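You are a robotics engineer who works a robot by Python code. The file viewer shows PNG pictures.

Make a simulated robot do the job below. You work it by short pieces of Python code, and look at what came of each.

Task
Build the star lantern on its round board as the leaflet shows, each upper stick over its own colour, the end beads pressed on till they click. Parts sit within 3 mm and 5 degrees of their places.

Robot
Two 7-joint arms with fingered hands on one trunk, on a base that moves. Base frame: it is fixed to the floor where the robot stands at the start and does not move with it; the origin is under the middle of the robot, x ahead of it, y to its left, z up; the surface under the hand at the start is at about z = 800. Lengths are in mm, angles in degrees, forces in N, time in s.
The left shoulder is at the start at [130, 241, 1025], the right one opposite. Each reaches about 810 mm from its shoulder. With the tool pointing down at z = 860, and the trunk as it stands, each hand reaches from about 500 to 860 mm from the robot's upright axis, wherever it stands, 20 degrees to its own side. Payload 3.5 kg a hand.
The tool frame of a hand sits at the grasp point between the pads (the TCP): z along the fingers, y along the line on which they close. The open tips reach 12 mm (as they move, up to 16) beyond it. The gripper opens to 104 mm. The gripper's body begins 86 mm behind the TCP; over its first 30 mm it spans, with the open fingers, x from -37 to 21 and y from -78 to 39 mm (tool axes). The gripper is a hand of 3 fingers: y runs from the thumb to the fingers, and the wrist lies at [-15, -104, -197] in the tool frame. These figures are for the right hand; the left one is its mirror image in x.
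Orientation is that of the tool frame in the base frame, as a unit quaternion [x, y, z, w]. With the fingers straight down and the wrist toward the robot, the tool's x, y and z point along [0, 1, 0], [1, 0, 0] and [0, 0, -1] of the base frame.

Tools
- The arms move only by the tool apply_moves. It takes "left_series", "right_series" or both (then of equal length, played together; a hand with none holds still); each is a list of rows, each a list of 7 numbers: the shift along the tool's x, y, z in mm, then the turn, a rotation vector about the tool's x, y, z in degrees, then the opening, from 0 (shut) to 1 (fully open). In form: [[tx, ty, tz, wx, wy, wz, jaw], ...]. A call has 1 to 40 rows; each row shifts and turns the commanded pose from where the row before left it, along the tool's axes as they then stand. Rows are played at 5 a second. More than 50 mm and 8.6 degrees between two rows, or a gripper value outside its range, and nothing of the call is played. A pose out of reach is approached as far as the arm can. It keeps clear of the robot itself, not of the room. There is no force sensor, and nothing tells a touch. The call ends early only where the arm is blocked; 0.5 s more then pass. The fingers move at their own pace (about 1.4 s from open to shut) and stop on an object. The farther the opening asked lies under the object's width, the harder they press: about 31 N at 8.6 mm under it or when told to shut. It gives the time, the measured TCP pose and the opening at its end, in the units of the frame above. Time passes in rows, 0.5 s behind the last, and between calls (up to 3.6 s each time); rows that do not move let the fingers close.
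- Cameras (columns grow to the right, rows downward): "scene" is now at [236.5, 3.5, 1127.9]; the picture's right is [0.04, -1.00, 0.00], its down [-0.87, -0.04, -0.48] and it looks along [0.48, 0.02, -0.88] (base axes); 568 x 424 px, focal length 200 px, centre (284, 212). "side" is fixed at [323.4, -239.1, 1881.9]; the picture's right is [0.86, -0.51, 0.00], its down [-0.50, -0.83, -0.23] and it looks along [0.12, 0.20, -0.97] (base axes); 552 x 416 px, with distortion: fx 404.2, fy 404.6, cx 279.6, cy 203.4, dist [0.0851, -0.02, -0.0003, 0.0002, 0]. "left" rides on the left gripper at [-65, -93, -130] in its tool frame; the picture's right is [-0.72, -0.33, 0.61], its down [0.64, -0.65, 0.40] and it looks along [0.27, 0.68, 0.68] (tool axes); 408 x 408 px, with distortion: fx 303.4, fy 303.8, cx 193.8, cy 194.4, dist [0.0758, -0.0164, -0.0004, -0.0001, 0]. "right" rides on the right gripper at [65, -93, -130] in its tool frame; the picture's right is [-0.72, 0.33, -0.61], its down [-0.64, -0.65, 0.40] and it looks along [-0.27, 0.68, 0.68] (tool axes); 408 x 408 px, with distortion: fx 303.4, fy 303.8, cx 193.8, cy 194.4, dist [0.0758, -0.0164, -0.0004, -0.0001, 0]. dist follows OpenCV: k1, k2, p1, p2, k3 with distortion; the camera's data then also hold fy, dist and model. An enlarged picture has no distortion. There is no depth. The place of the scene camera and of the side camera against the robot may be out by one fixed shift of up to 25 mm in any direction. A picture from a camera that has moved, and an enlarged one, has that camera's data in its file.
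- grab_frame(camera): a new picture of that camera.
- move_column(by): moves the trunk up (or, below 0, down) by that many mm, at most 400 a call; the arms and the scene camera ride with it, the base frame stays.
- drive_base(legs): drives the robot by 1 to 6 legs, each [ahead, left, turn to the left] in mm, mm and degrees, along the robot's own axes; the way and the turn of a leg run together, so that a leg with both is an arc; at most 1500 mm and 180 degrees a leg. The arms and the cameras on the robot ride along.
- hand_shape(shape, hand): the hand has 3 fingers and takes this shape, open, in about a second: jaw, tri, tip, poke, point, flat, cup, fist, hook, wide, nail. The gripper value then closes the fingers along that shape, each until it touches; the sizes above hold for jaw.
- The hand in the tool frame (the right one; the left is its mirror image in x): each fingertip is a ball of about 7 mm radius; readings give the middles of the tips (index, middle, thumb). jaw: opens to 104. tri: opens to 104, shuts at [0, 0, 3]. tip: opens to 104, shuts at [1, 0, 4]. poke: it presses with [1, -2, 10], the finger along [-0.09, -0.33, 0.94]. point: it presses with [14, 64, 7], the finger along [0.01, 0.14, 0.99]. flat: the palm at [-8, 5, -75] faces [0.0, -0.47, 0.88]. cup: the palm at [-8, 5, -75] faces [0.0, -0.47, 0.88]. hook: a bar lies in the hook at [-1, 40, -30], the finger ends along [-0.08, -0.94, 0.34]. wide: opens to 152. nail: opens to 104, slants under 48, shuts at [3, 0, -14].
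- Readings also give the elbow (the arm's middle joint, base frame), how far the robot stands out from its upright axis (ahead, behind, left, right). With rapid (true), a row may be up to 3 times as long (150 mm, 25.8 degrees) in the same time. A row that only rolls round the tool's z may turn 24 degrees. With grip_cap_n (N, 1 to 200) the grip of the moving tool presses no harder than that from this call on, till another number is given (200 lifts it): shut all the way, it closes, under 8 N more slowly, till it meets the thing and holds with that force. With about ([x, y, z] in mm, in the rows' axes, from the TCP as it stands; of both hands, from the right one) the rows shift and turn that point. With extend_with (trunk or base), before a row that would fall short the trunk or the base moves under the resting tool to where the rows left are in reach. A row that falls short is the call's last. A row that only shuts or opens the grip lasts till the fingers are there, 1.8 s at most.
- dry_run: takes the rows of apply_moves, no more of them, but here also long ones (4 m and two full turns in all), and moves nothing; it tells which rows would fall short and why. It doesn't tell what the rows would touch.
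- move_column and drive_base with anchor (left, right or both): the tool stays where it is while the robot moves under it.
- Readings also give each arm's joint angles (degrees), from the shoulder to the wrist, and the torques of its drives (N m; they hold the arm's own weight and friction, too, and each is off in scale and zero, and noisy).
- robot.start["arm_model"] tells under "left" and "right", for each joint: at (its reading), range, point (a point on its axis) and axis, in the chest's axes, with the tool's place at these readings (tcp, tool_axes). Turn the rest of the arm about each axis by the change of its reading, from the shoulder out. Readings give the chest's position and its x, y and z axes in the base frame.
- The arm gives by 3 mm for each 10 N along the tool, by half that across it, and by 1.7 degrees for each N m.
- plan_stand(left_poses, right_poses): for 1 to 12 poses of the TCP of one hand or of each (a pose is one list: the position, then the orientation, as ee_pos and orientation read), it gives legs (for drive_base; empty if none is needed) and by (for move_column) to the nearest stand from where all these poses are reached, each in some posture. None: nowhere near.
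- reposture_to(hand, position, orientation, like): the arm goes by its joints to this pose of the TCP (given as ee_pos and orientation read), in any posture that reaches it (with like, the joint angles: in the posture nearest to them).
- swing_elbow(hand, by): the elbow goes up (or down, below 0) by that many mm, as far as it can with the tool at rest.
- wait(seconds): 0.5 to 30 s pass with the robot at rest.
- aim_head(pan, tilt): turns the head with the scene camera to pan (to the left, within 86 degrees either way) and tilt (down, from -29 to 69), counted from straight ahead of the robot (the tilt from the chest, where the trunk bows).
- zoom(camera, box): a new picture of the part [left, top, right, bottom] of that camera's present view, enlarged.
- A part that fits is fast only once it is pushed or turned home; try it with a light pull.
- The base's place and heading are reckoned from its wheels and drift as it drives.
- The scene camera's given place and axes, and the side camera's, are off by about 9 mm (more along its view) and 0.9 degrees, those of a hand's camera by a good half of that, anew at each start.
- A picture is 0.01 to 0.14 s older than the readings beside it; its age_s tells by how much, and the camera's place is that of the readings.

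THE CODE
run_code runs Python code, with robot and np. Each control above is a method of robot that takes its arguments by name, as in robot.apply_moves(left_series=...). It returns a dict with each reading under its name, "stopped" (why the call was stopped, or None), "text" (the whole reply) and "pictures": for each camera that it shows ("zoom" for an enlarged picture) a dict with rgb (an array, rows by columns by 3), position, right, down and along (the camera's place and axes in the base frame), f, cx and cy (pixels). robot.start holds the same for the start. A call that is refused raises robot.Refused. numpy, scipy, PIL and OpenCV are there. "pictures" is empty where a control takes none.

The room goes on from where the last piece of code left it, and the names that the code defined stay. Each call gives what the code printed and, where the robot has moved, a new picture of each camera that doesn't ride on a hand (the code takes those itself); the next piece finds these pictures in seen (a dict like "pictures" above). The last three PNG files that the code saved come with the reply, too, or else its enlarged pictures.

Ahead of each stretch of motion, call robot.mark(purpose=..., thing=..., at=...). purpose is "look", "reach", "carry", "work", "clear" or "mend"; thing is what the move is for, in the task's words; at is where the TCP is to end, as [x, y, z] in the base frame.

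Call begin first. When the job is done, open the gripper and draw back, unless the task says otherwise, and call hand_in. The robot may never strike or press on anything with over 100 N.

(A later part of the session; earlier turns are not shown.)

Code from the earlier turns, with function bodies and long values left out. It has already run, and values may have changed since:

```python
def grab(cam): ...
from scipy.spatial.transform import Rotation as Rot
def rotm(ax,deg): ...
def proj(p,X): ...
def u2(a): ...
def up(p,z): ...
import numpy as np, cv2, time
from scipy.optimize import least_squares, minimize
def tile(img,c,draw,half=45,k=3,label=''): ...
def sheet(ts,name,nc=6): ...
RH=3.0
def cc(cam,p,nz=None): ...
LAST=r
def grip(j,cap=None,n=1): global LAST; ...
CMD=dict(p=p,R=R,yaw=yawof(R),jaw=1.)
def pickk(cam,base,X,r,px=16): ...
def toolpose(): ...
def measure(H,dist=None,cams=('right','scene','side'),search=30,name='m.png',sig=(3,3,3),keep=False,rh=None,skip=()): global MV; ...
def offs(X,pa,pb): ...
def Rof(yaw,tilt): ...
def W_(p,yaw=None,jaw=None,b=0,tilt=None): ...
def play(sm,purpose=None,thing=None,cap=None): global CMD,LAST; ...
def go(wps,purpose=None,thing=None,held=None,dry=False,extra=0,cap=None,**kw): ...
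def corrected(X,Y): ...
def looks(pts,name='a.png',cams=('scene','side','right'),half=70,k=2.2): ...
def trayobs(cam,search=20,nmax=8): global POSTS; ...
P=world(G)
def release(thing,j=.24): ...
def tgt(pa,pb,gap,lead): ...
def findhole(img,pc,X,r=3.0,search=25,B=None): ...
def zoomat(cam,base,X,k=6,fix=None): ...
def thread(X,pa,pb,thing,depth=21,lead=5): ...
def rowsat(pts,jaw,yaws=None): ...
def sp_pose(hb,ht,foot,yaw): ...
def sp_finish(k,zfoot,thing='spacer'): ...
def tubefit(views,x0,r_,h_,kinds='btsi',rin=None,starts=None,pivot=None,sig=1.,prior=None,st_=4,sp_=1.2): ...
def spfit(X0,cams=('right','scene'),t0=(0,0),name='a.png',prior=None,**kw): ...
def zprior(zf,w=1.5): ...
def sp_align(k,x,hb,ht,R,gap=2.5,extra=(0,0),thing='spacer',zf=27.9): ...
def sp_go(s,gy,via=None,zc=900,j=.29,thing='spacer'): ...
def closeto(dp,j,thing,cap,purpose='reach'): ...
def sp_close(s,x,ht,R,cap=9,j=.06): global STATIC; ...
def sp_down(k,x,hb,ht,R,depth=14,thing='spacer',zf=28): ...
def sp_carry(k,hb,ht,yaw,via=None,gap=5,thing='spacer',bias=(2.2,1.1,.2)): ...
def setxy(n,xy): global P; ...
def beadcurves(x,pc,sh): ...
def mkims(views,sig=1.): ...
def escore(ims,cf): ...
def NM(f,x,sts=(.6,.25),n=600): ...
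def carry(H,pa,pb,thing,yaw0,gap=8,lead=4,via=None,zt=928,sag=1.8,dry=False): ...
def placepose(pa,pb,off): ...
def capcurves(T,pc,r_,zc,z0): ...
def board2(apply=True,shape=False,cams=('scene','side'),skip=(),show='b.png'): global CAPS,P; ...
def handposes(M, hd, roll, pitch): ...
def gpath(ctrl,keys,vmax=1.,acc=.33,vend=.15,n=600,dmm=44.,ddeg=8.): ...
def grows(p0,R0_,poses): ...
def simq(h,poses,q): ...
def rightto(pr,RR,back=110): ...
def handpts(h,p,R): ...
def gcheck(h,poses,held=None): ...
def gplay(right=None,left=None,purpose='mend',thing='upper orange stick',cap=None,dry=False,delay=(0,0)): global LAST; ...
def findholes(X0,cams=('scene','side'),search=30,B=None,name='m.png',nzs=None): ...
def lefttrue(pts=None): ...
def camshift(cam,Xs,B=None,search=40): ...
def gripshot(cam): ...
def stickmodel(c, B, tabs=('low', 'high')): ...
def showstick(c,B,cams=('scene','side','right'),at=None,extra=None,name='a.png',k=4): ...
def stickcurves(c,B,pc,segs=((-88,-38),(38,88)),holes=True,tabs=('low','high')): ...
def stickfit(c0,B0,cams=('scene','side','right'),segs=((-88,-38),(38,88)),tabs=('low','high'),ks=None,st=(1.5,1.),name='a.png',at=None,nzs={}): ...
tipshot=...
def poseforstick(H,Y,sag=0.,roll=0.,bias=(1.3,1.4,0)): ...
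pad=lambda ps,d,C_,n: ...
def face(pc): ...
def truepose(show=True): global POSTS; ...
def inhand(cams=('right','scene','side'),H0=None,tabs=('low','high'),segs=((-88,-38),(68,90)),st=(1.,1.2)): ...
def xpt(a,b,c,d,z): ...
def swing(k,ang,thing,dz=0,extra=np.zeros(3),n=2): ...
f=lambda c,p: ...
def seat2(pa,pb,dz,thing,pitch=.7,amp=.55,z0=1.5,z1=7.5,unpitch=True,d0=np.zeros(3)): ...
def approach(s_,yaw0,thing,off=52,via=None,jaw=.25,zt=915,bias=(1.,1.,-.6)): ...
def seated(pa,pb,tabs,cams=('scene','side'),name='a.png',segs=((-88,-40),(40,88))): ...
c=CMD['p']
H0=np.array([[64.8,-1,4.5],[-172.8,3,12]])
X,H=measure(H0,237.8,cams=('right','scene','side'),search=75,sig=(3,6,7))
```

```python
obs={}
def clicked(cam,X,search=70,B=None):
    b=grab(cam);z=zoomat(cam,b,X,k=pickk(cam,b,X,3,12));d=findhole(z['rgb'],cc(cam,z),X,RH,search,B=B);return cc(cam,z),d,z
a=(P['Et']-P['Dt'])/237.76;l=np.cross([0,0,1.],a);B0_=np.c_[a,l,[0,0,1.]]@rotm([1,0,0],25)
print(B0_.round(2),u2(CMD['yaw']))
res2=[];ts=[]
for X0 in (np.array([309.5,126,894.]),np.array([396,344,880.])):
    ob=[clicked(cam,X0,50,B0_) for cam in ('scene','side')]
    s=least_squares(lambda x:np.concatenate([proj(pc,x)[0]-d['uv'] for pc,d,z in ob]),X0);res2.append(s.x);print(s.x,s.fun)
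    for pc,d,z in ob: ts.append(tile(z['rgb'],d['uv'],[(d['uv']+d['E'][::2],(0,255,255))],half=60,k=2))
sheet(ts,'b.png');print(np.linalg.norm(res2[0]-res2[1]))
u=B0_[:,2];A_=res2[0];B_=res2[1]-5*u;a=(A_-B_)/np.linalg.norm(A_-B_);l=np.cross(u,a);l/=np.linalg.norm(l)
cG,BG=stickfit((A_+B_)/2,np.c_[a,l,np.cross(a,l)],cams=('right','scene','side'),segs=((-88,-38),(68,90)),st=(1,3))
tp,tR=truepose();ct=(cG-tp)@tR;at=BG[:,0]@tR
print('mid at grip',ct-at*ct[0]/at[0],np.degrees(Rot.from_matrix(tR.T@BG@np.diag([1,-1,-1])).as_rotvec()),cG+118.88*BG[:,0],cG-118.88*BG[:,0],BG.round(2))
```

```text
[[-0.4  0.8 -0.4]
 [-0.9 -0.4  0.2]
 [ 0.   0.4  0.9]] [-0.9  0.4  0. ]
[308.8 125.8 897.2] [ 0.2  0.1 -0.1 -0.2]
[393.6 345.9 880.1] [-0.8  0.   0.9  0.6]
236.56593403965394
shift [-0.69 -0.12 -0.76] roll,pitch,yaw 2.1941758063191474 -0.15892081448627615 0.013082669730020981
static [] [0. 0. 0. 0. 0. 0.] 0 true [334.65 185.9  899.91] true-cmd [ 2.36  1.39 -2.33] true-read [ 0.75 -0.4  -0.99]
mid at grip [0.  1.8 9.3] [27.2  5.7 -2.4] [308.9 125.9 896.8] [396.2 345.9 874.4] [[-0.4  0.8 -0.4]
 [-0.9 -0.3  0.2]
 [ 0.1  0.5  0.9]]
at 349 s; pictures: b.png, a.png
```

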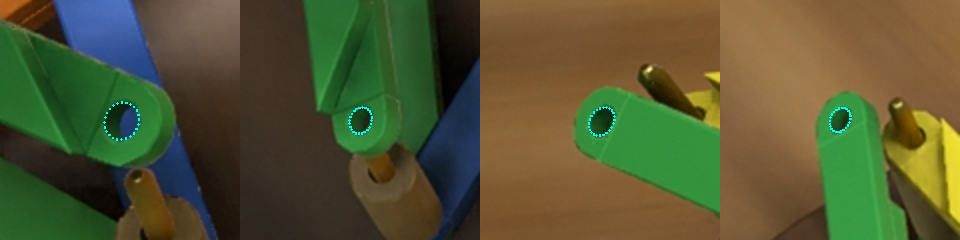

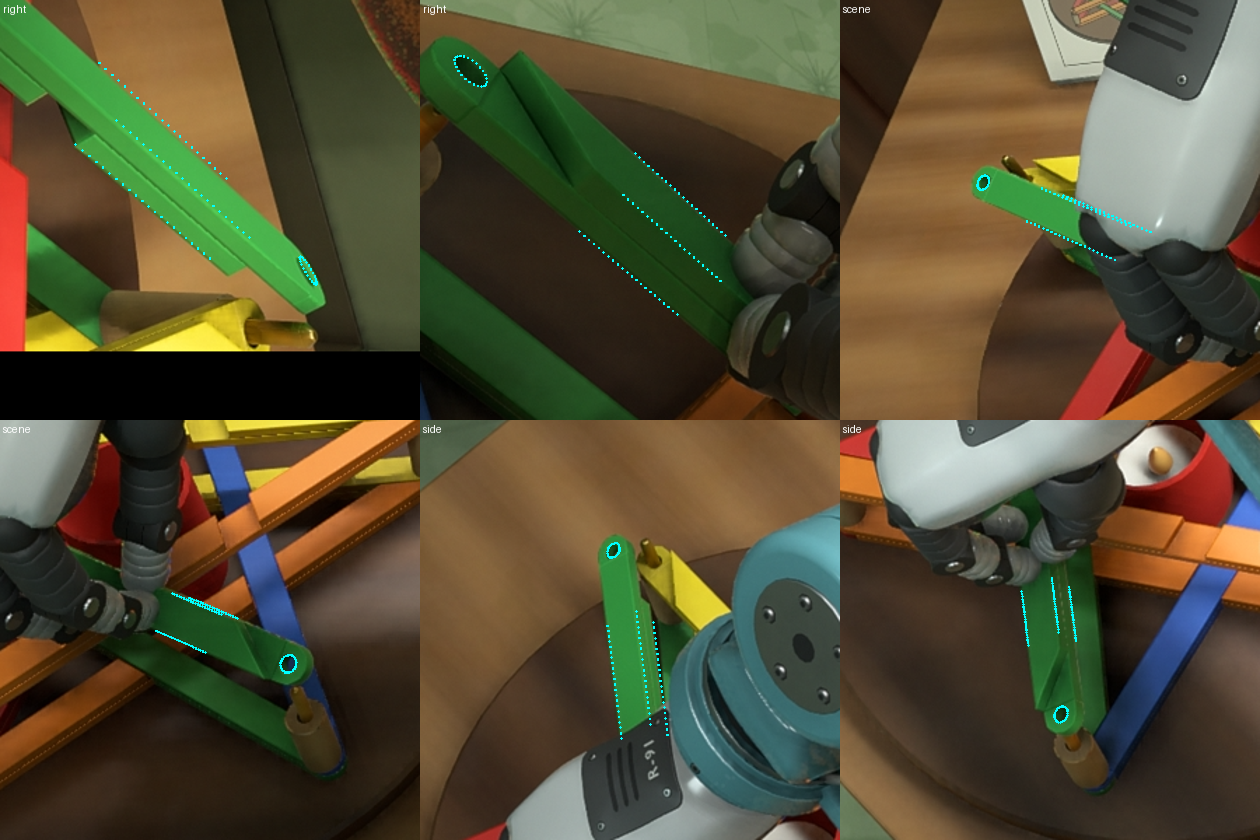

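```python
c=CMD['p'];out_=u2(CMD['yaw']);d_=(P['Db']-P['Eb'])/237.76;zv=np.array([0,0,1.]);piv=c+[0,0,-10.]
sm=[]
for lat,dz,rl,pt in ((7.5,2.5,6,1.3),(12.5,8,12.5,2.8),(13,13,19,4.3),(13,14,20,4.6)):
    w=np.cross(zv,-out_)*rl-np.cross(zv,d_)*pt;Rw=Rot.from_rotvec(np.radians(w)).as_matrix()
    sm.append(np.r_[piv+Rw@(c-piv)+out_*lat-[0,0,dz],CMD['yaw'],0,CMD['tilt']+w[:2]])
sm=np.array(sm);print(sm.round(1))
rows=grows(CMD['p'],CMD['R'],[(s[:3],Rof(s[3],s[5:7]),0.) for s in sm]);print(np.round(rows,1))
rr=robot.dry_run(right_series=rows)['text'];print(rr[:200])
if 'every row is in reach' in rr:
    play(sm,'mend','upper green stick')
    looks([up(CMD['p'],876),P['Et']+out_*10,P['Dt']+out_*20],cams=('right','scene','side','left'),half=110,k=1.4)
```

```text
[[326.2 186.8 899.7 157.5   0.    4.2   4.7]
 [322.5 188.  894.  157.5   0.    8.   10.1]
 [323.  187.6 888.7 157.5   0.   11.9  15.5]
 [323.1 187.5 887.6 157.5   0.   12.5  16.3]]
[[ 0.3  6.5  2.6 -6.  -1.3  0.   0. ]
 [ 0.5  3.3  6.  -6.4 -1.5  0.   0. ]
 [ 0.6 -1.7  5.  -6.4 -1.5  0.   0. ]
 [ 0.1 -0.5  0.9 -1.  -0.3 -0.   0. ]]
every row is in reach
right fingertips at the last pose, as now bent (base frame): [[315.0, 185.0, 886.0], [318.0, 204.0, 887.0], [329.0, 187.0, 885.0]]
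rows 4 t 350.5 stopped None | cmd [323.11 187.47 887.62] 157.48 meas-cmd [1.79 1.53 0.18] [-0.09 -0.04 -0.09] w 3.3 
  tips [[6.4, 8.9, 3.5], [-10.8, 10.9, 5.5], [-0.2, -5.0, 0.5]] q [82.8, 26.9, -80.2, 90.8, 125.7, -64.9, -76.8] chest [38.9, -11.0, 1128.7]
at 351 s; pictures: scene, side, a.png
```

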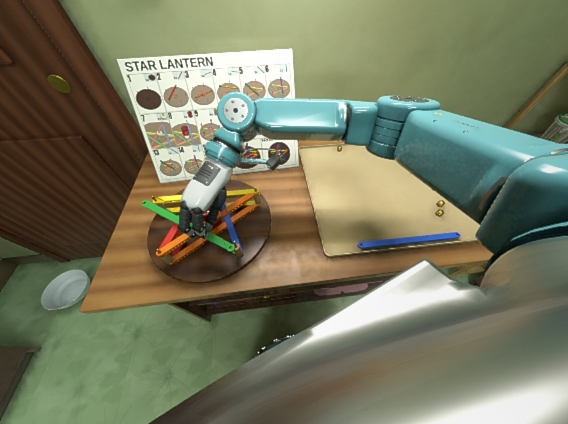

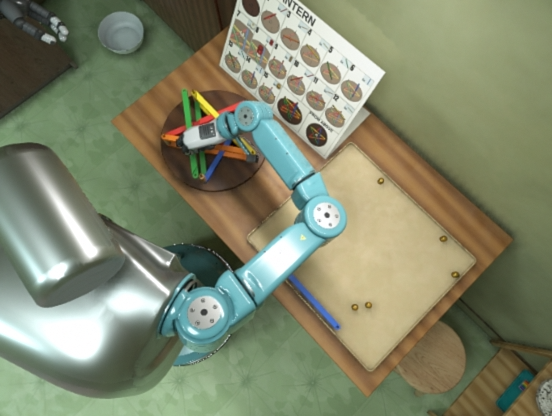

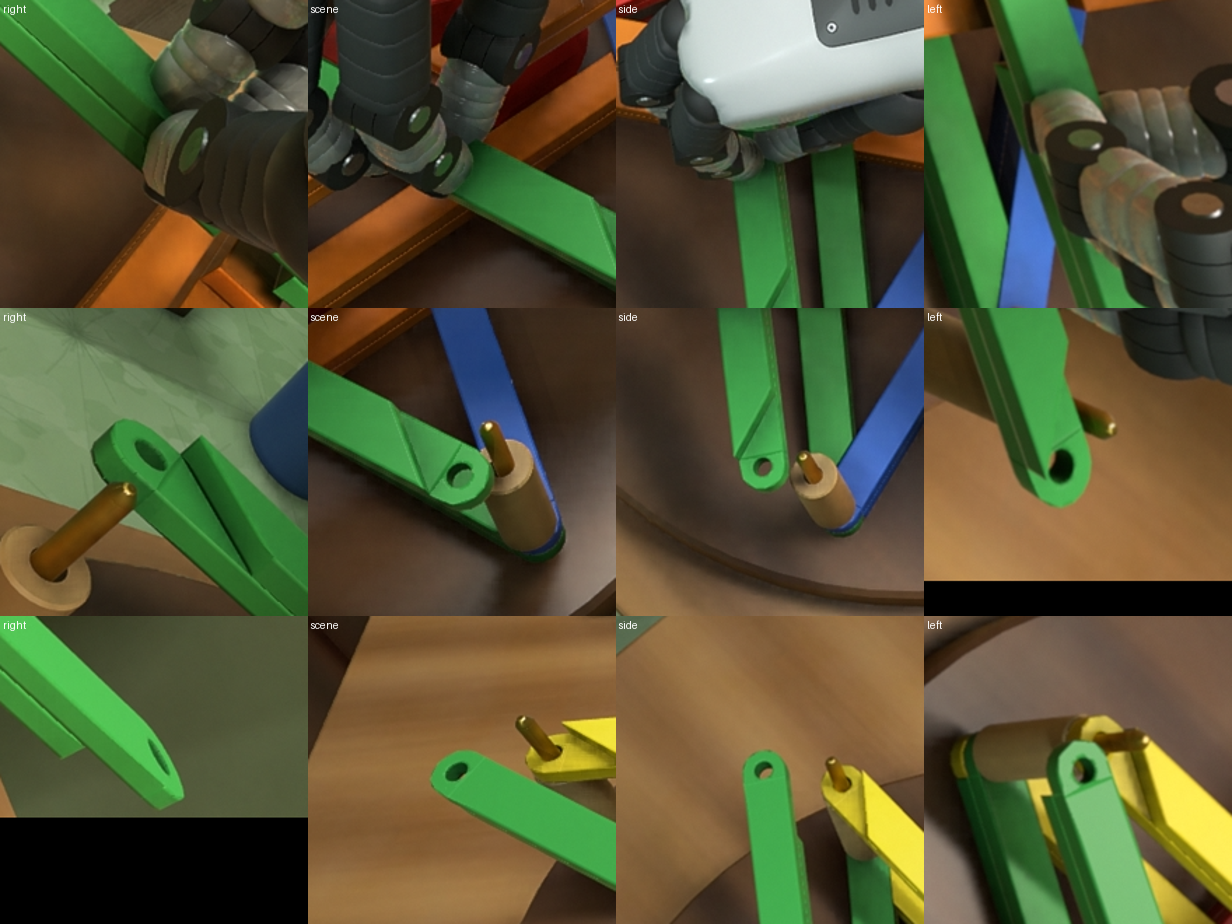

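```python
def holes2(Xn,Xf,search=45,roll=0):
    a=(Xn-Xf)/np.linalg.norm(Xn-Xf);l=np.cross([0,0,1.],a);l/=np.linalg.norm(l);B_=np.c_[a,l,np.cross(a,l)]@rotm([1,0,0],roll);out=[];ts=[]
    o=trayobs('scene')
    for X0 in (Xn,Xf):
        ob=[clicked(cam,X0,search,B_) for cam in ('scene','side')]
        s=least_squares(lambda x:np.concatenate([proj(pc,x)[0]-d['uv'] for pc,d,z in ob]),X0);out.append(s.x);print(s.x,s.fun.round(1))
        for pc,d,z in ob: ts.append(tile(z['rgb'],d['uv'],[(d['uv']+d['E'][::2],(0,255,255))],half=60,k=2))
    sheet(ts,'b.png');print(np.linalg.norm(out[0]-out[1]));return np.array(out),B_
XG,B_=holes2(up(P['Et']+out_*13,878),up(P['Dt']+out_*24,881),roll=7)
u=B_[:,2];A_=XG[0];Bq=XG[1]-5*u;a=(A_-Bq)/np.linalg.norm(A_-Bq);l=np.cross(u,a);l/=np.linalg.norm(l)
cG,BG=stickfit((A_+Bq)/2,np.c_[a,l,np.cross(a,l)],cams=('right','scene','side'),segs=((-88,-38),(68,90)),st=(.7,2))
print(cG,cG+118.88*BG[:,0],cG-118.88*BG[:,0],'roll',np.degrees(np.arcsin(BG[2,1])))
```

```text
[295.2 130.6 879.1] [-0.2 -0.1  0.1  0.3]
[386.1 350.4 882. ] [-0.5  0.   0.6  0.4]
237.84070329726745
shift [-0.06  0.   -0.24] roll,pitch,yaw -0.05087129743013962 0.037868807645613844 0.025820114579075598
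[341.  240.5 877.8] [295.4 130.7 878.8] [386.7 350.2 876.9] roll 6.941102448203774
at 351 s; pictures: b.png, a.png
```

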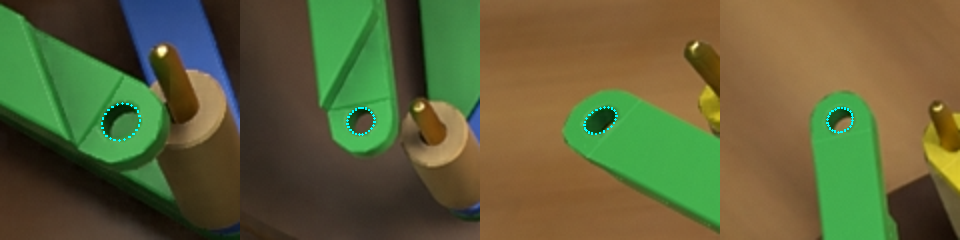

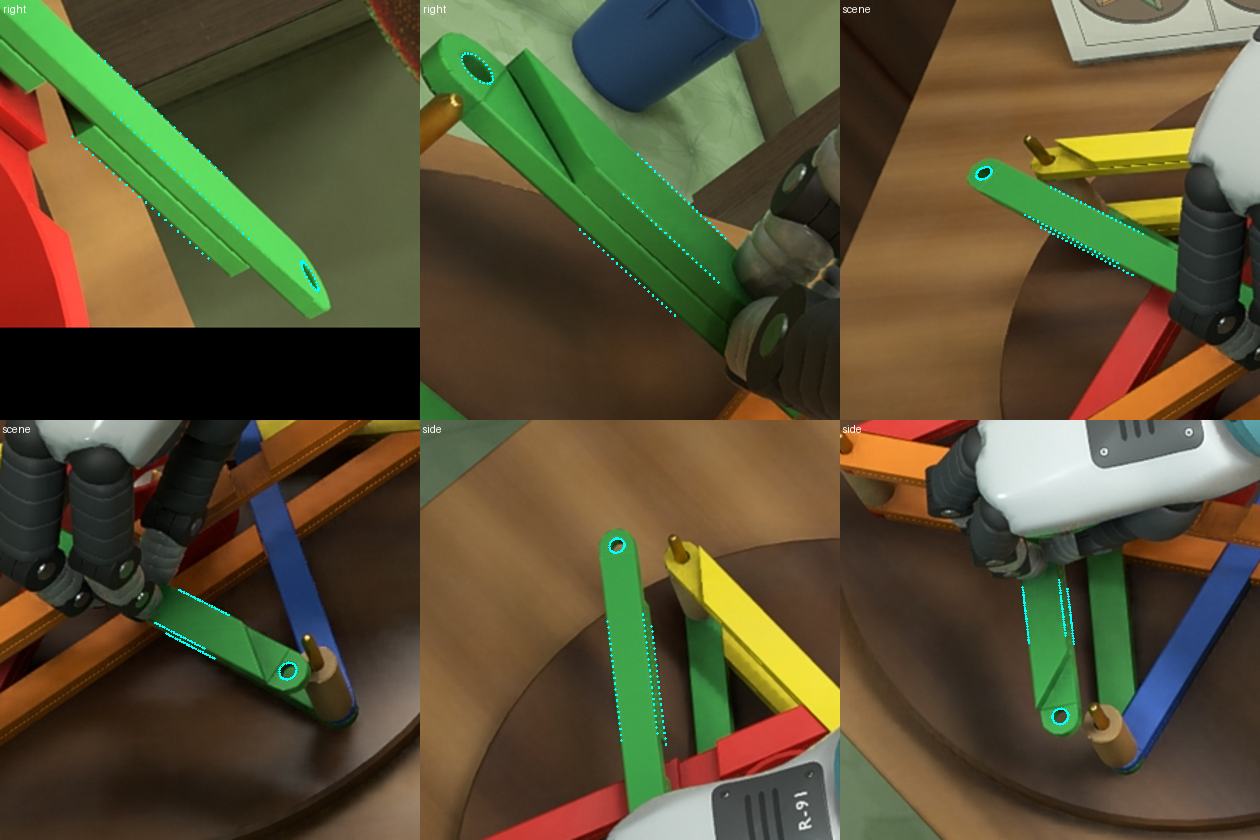

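```python
robot.mark(purpose='mend',thing='upper green stick',at=[float(v) for v in CMD['p']]);grip(.28)
XG,B_=holes2(up(XG[0],876.2),up(XG[1],881.2))
looks([up(CMD['p'],876)],cams=('right','scene','side','left'),half=130,k=1.3)
```

```text
rows 1 t 351.6 stopped None | cmd [323.11 187.47 887.62] 157.48 meas-cmd [1.89 1.93 0.28] [-0.09 -0.04 -0.09] w 29.2 
  tips [[6.4, 21.7, 4.7], [-10.9, 21.2, 4.1], [-0.5, -23.3, 3.0]] q [82.9, 26.8, -80.2, 90.7, 125.7, -65.0, -76.7] chest [39.0, -10.8, 1128.7]
[288.6 133.2 876. ] [ 0.  0. -0. -0.]
[397.8 344.5 879.7] [-0.3  0.   0.3  0.2]
237.85341630785666
at 352 s; pictures: scene, side, b.png, a.png
```

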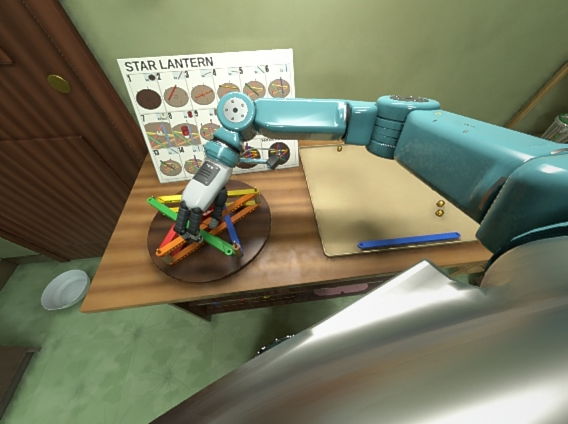

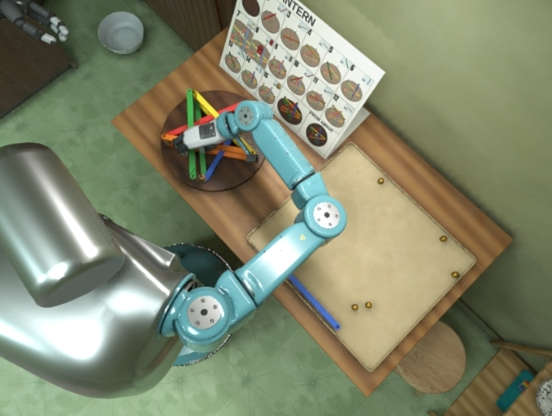

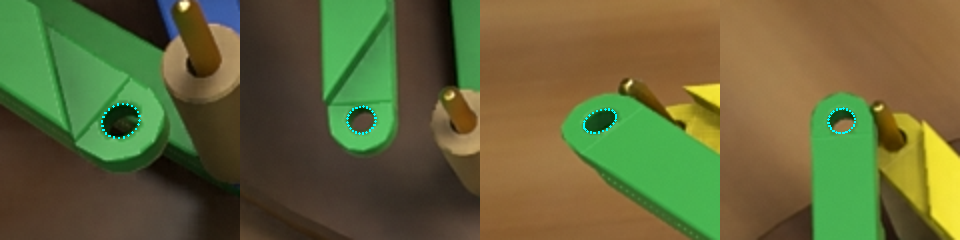

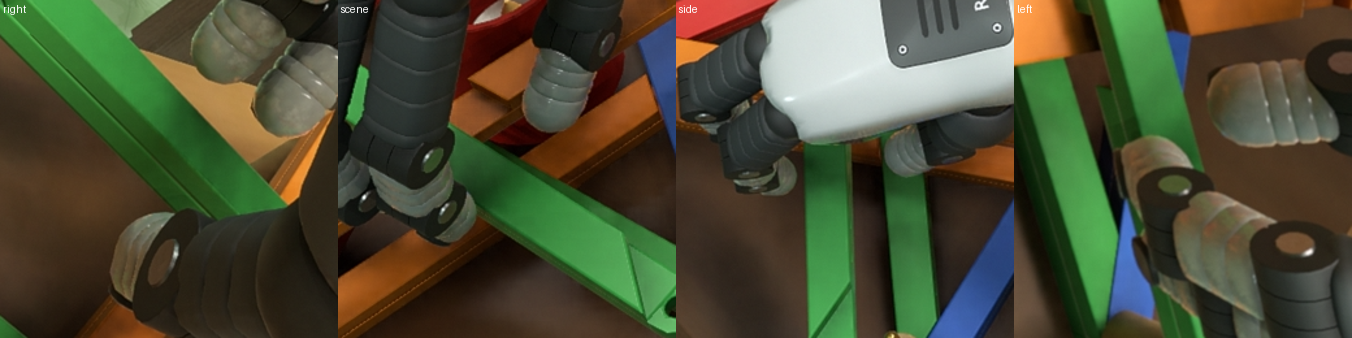

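```python
dG=XG[0]-XG[1];yG=np.degrees(np.arctan2(dG[1],dG[0]))-90+360;gpG=up(XG.mean(0)+55*u2(yG+90),875.7+3.4)+.5*u2(yG);print(yG,gpG)
g=gpG-np.array([2.1,1.4,-1.2])
go([W_(up(g,886),yG,.28,tilt=CMD['tilt']*.35,b=3),W_(g,yG,.28,tilt=[0,0])],'mend','upper green stick',acc=10,vmax=30,vend=3)
t_,n_,e_,b=camshift('right',XG);tR=toolpose()[1];tp=np.array(b['position'])-tR@[65,-93,-130.]+t_;print(t_,n_,e_,'true',tp,'to go',(gpG-tp)@tR)
XG2,_=holes2(XG[0],XG[1]);print(XG2-XG)
tipshot('right',tp,tR,LAST['right_fingertips'],('scene','side','left'),gpG,name='a.png')
```

```text
152.6699334990626 [317.5 190.3 879.1]
rows 10 t 353.7 stopped None | cmd [315.36 188.85 880.3 ] 152.67 meas-cmd [1.84 1.05 0.3 ] [0. 0. 0.] w 28.8 
  tips [[6.4, 21.7, 4.7], [-10.9, 21.2, 4.1], [-0.1, -21.8, 2.9]] q [95.6, 21.0, -90.9, 96.1, 113.0, -62.8, -53.1] chest [40.2, -10.8, 1127.2]
[ 0.3  1.  -0.4] 2 1.1807505852615918 true [318.2 189.  880.1] to go [-0.8  1.2  1. ]
[288.5 133.3 876.1] [-0.  -0.   0.   0.1]
[397.7 344.5 879.7] [-0.2  0.   0.2  0.2]
237.8203994781211
[[-0.   0.   0.1]
 [-0.  -0.   0. ]]
at 354 s; pictures: scene, side, b.png, a.png
```

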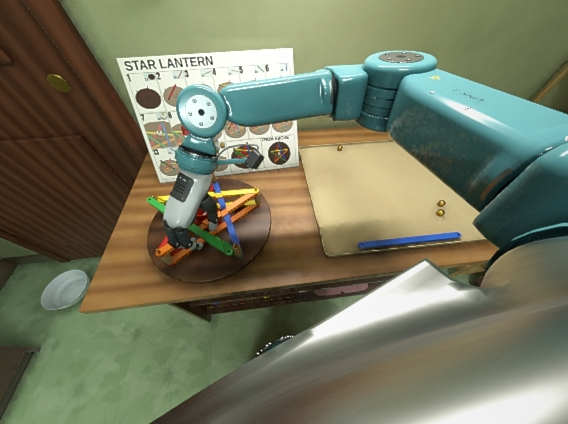

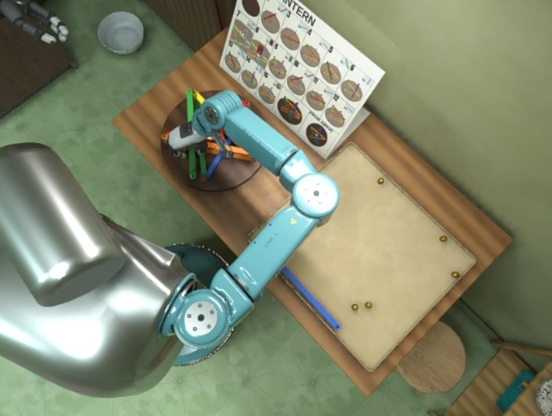

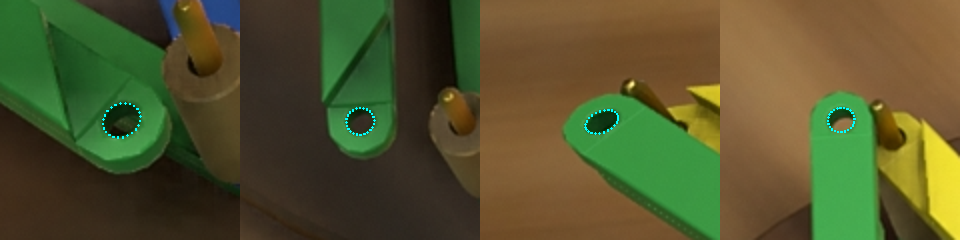

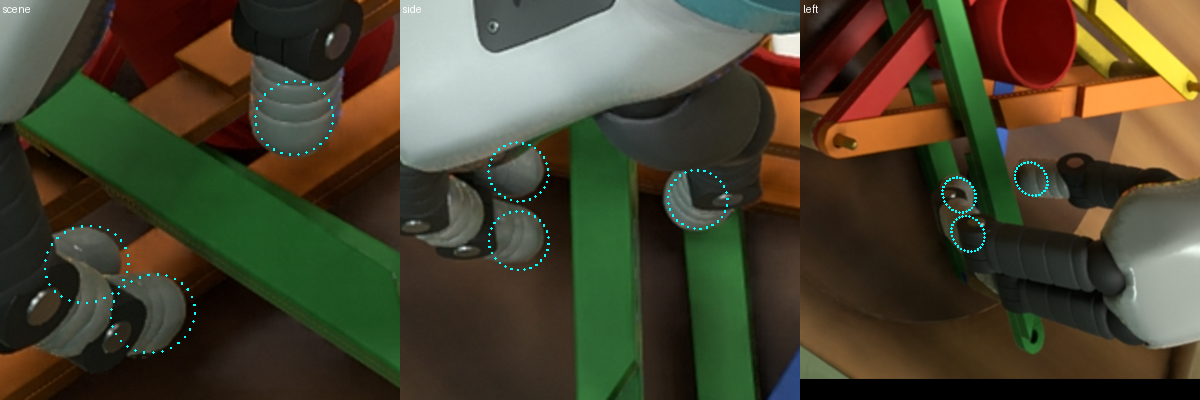

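```python
closeto(tR@np.array([0,.8,1.2]),0.,'upper green stick',20,purpose='mend')
p,R=toolpose();H=(XG-p)@R
X,H=measure(H,237.8,search=60,sig=(3,5,5))
_,rv=inhand(H0=H,st=(1.,1.5))
```

```text
rows 3 t 355.3 stopped None | cmd [314.65 189.22 879.1 ] 152.67 meas-cmd [1.95 1.18 1.  ] [0. 0. 0.] w 8.1 
  tips [[5.7, 7.3, 4.5], [-10.8, 9.4, 3.9], [0.9, -14.1, 3.0]] q [95.5, 20.8, -91.0, 96.1, 112.8, -62.6, -53.0] chest [40.3, -10.7, 1127.2]
  right ['E', 'h0', 'h1'] max 1.1 [ 0.71 -0.05 -0.14 -0.01  0.   -0.  ]
  scene ['B', 'C', 'E', 'b2f', 'b2n', 'h0', 'h1'] max 2.1 [-0.02 -0.11 -0.08  0.04 -0.   -0.03]
  side ['A', 'B', 'E', 'h0', 'h1'] max 3.0 [0. 0. 0. 0. 0. 0.]
  world [[290.34, 132.14, 876.1], [397.64, 344.3, 880.62]] sd [[0.13, 0.12, 0.42], [0.16, 0.15, 0.4]] 
  tool [[64.1, -2.76, 3.86], [-173.64, -0.69, -0.7]]
static [] [0. 0. 0. 0. 0. 0.] 0 true [316.82 190.04 879.6 ] true-cmd [2.16 0.82 0.5 ] true-read [ 0.22 -0.36 -0.5 ]
shift [-0.73 -0.04  0.82] roll,pitch,yaw 0.6102184578494325 -0.31077966417445946 -0.041688464335597995
mid-plane at grip [ 0.  -2.1  2.9] roll,pitch,yaw [ 0.6  0.4 -0.5] H [[63.36442862482092, -2.625240935996894, 2.397710536562954], [-174.41768384378776, -0.6784045866622599, -0.8725215950784104]]
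at 355 s; pictures: scene, side, m.png, a.png
```

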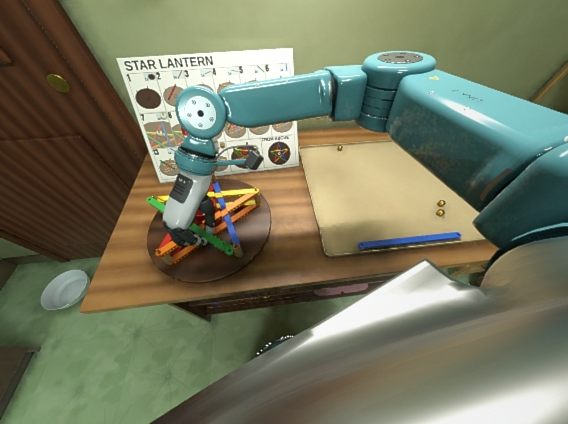

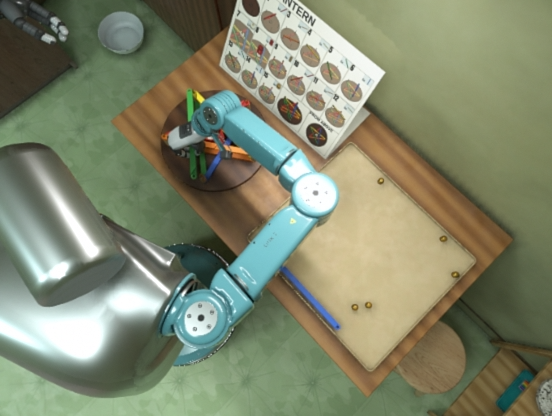

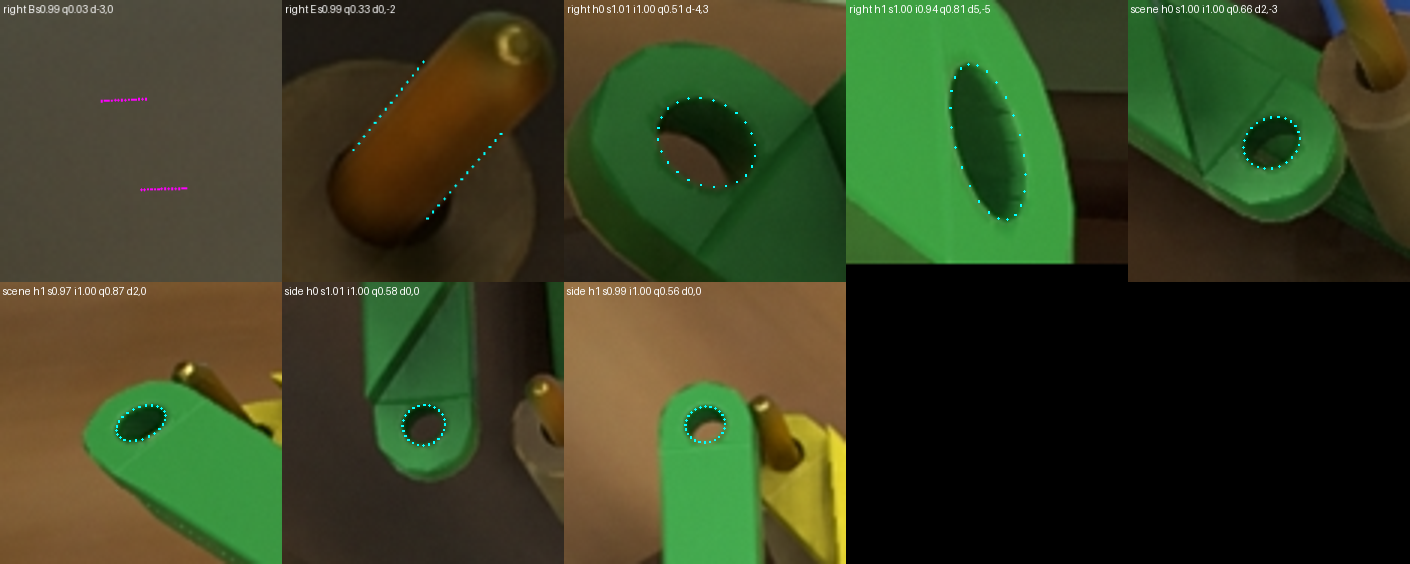

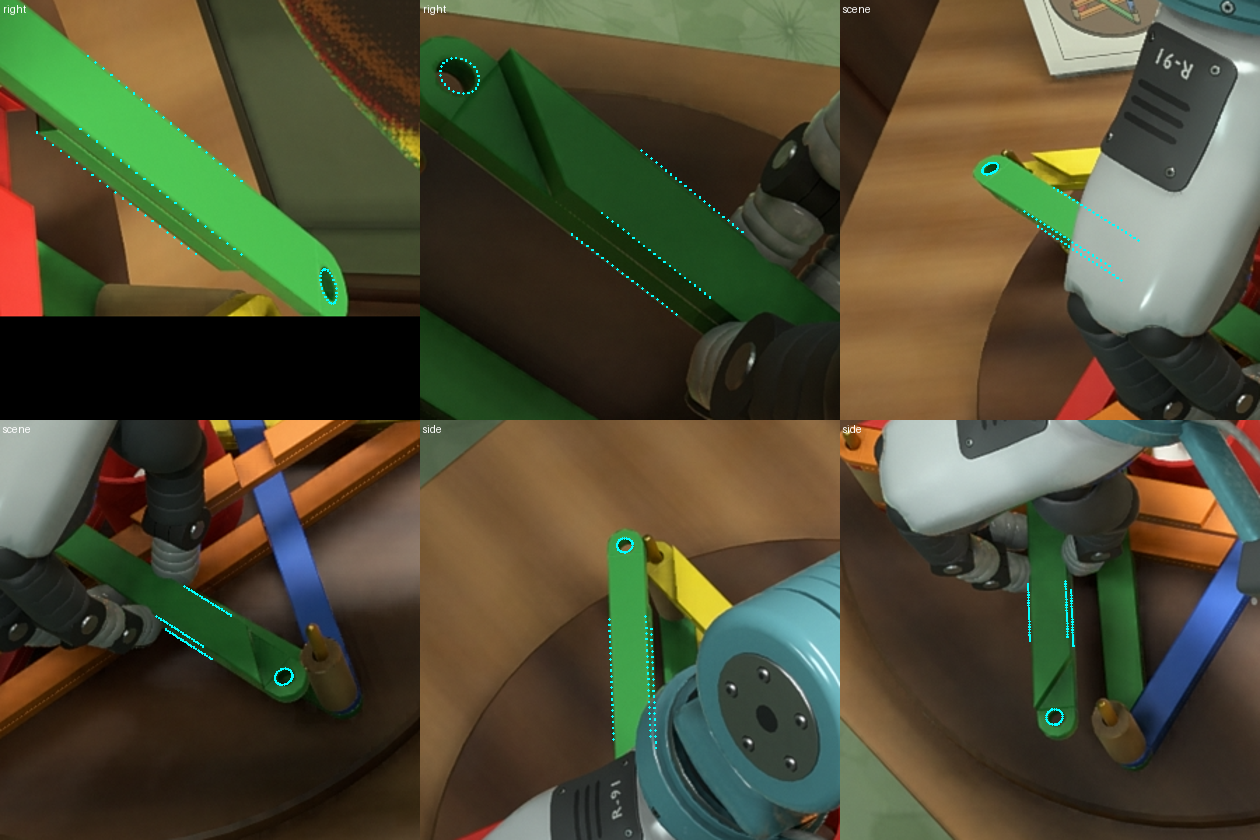

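```python
H2_=np.array(H);H2_[:,2]-=H2_[:,0]*np.radians(1.6)
p,R=toolpose();p2,y2,t2=corrected(p+H2_@R.T,tgt('E','D',7,1.5));print(p2,y2,t2);c=CMD['p']
go([W_(up(c,p2[2]+2),b=4),W_(p2,y2,tilt=t2)],'carry','upper green stick',acc=5,vmax=10,vend=3)
X,H=measure(H2_,237.8,search=70,sig=(3,5,6))
e=offs(X,'E','D')
```

```text
[330.1 184.5 896.1] 154.93362589240917 [ 0.1 -0.1]
rows 6 t 356.8 stopped None | cmd [330.09 184.51 896.13] 154.93 meas-cmd [1.31 2.09 1.27] [ 0.07  0.18 -0.1 ] w 6.7 
  tips [[7.0, 7.8, 3.8], [-10.8, 9.4, 3.9], [0.9, -14.1, 3.0]] q [96.3, 21.6, -88.6, 93.9, 115.4, -67.2, -56.9] chest [40.3, -10.7, 1127.2]
  right ['E', 'h0', 'h1'] max 2.5 [-0.68 -0.22  0.55 -0.01  0.   -0.02]
  scene ['B', 'C', 'b2f', 'h0', 'h1'] max 2.9 [-0.23 -0.14 -0.03  0.04 -0.01 -0.01]
  side ['B', 'h0', 'h1'] max 2.3 [0. 0. 0. 0. 0. 0.]
  world [[307.38, 126.62, 894.51], [407.09, 342.48, 893.46]] sd [[0.16, 0.14, 0.45], [0.21, 0.18, 0.43]] 
  tool [[64.01, -4.32, 3.29], [-173.75, -2.7, 4.83]]
hole - post tip [[-0.01, 0.16, 14.31], [0.88, -0.23, 13.25]]
at 357 s; pictures: scene, side, m.png
```

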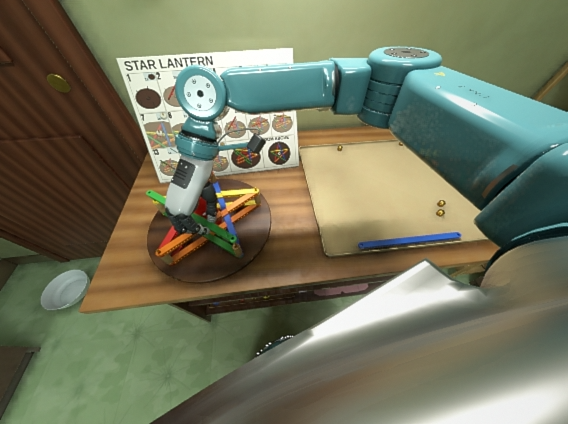

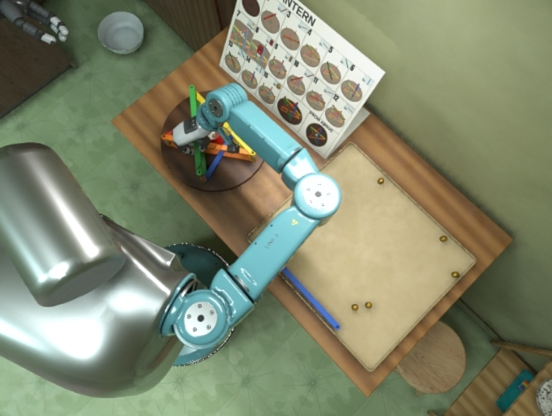

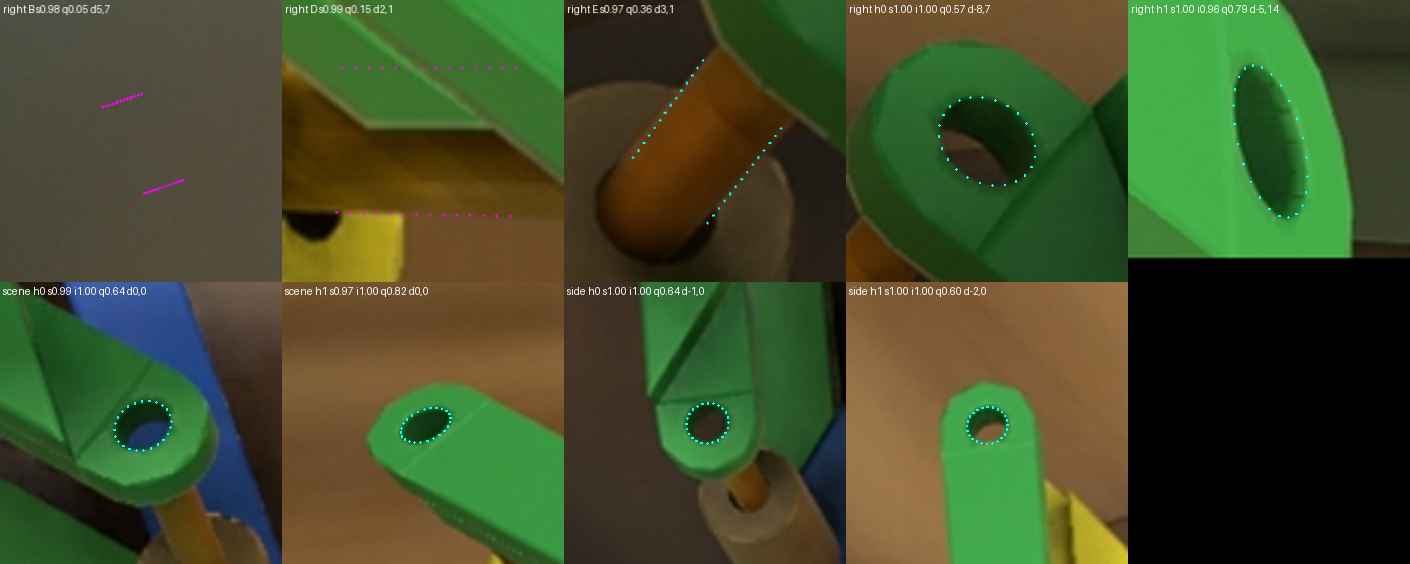

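```python
thread(X,'E','D','upper green stick',depth=10.5,lead=1.2)
looks([P['Et'],P['Dt']],cams=('right','scene','side','left'),half=60,k=2.5)
```

```text
[-0.2 -0.1 -0.9] 155.16555207014153 [ 0.1 -0. ]
rows 5 t 358.1 stopped None | cmd [329.85 184.44 884.29] 155.17 meas-cmd [0.55 1.56 0.11] [ 0.1   0.17 -0.33] w 6.7 
  tips [[7.0, 7.8, 3.8], [-10.8, 9.4, 3.9], [0.9, -14.1, 3.0]] q [94.9, 21.6, -89.2, 93.7, 114.4, -66.4, -57.5] chest [40.3, -10.7, 1127.2]
at 358 s; pictures: scene, side, a.png
```

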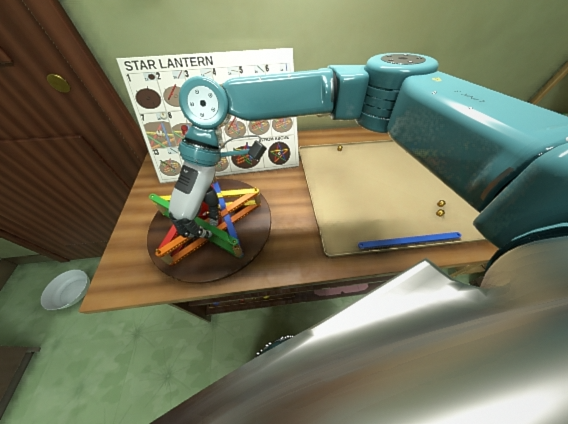

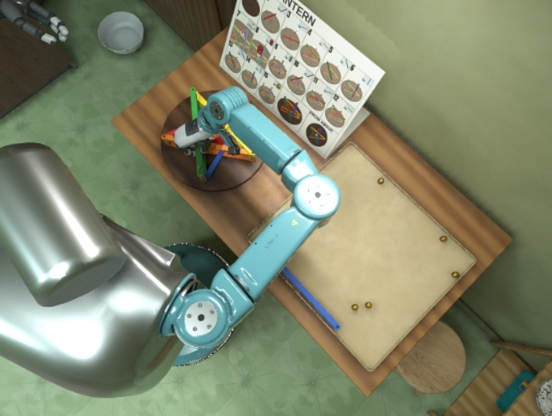

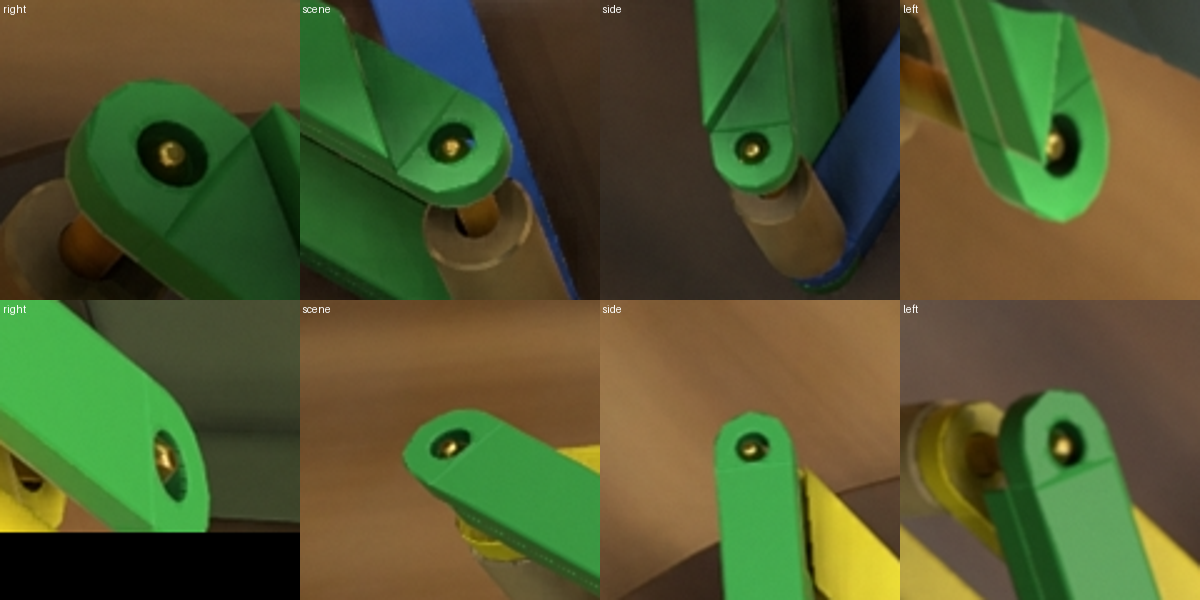

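```python
def seat3(pa,pb,thing,z0,z1,dz,level=-1.,amp=.55,d0=np.zeros(3),nd=7,purpose='carry'):
    c=CMD['p']+d0;d_=(P[pb+'b']-P[pa+'b'])/237.76;t0=CMD['tilt'];dt=np.cross([0,0,1.],d_)[:2]*level;xv=u2(CMD['yaw']+90);yv=u2(CMD['yaw']);y=CMD['yaw'];j=CMD['jaw'];sm=[]
    if z0>3: sm.append(np.r_[c-[0,0,z0*.55],y,j,t0+dt*.2])
    sm.append(np.r_[c-[0,0,z0],y,j,t0+dt*.6])
    for k,z in enumerate(np.linspace(z0,z1,nd+1)[1:]):
        a=k*np.pi/2.5;sm.append(np.r_[c-[0,0,z]+amp*(np.cos(a)*xv+np.sin(a)*yv),y,j,t0+dt*(.6+.4*(k+1)/nd)])
    sm.append(np.r_[c-[0,0,dz],y,j,t0+dt])
    return play(np.array(sm),purpose,thing)
seat3('E','D','upper green stick',6.,12.,13.6)
XQ1=xpt('D','E','B','C',869);XQ2=xpt('D','E','A','B',869)
looks([P['Et']-[0,0,12],P['Dt']-[0,0,10],XQ1,XQ2],cams=('right','scene','side','left'),half=60,k=2.)
```

```text
rows 10 t 360.6 stopped None | cmd [329.85 184.44 870.69] 155.17 meas-cmd [ 0.85  1.26 -0.09] [ 0.01  0.15 -0.17] w 6.8 
  tips [[3.0, 8.6, 4.6], [-10.8, 9.4, 3.9], [0.1, -14.8, 2.3]] q [93.3, 22.0, -89.7, 94.4, 112.5, -64.7, -58.3] chest [40.3, -10.7, 1127.2]
at 361 s; pictures: scene, side, a.png
```

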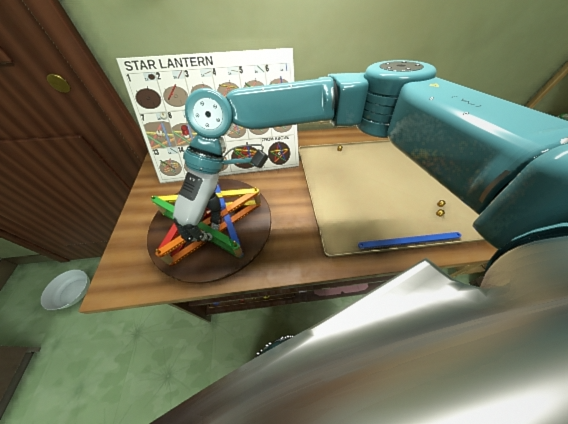

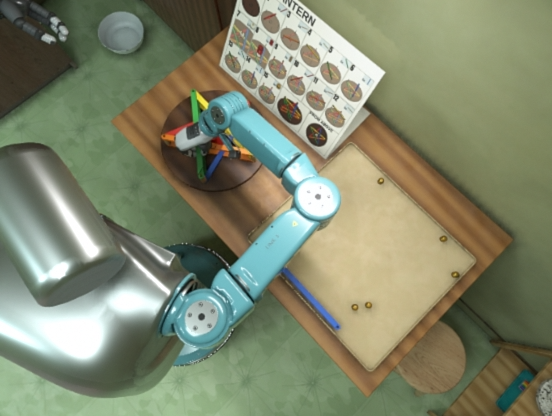

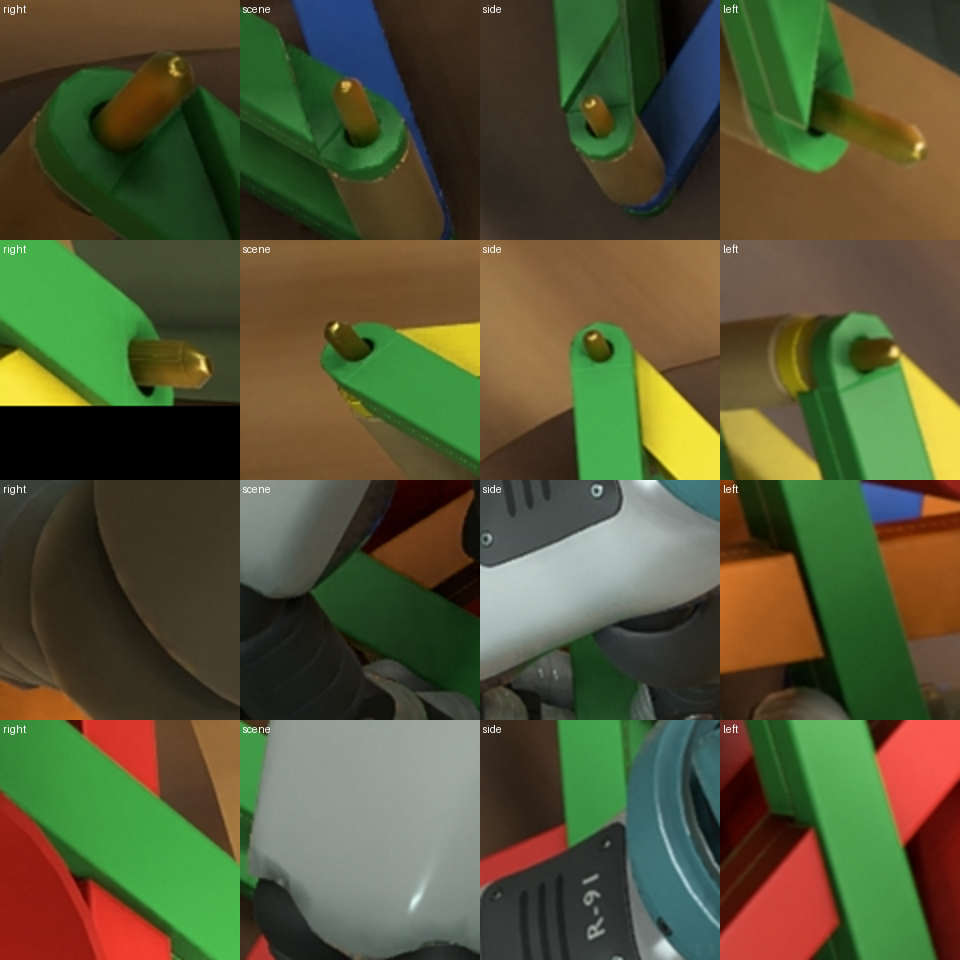

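```python
release('upper green stick',.23)
looks([P['Et']-[0,0,12],P['Dt']-[0,0,10],XQ1,XQ2],cams=('right','scene','side','left'),half=60,k=2.)
```

```text
rows 1 t 361.8 stopped None | cmd [329.85 184.44 870.69] 155.17 meas-cmd [0.95 1.26 0.01] [ 0.07  0.06 -0.23] w 23.6 
  tips [[4.9, 19.4, 4.1], [-9.9, 19.4, 4.3], [0.1, -20.9, 2.7]] q [93.3, 22.0, -89.7, 94.5, 112.4, -64.7, -58.2] chest [40.3, -10.7, 1127.2]
at 362 s; pictures: scene, side, a.png
```

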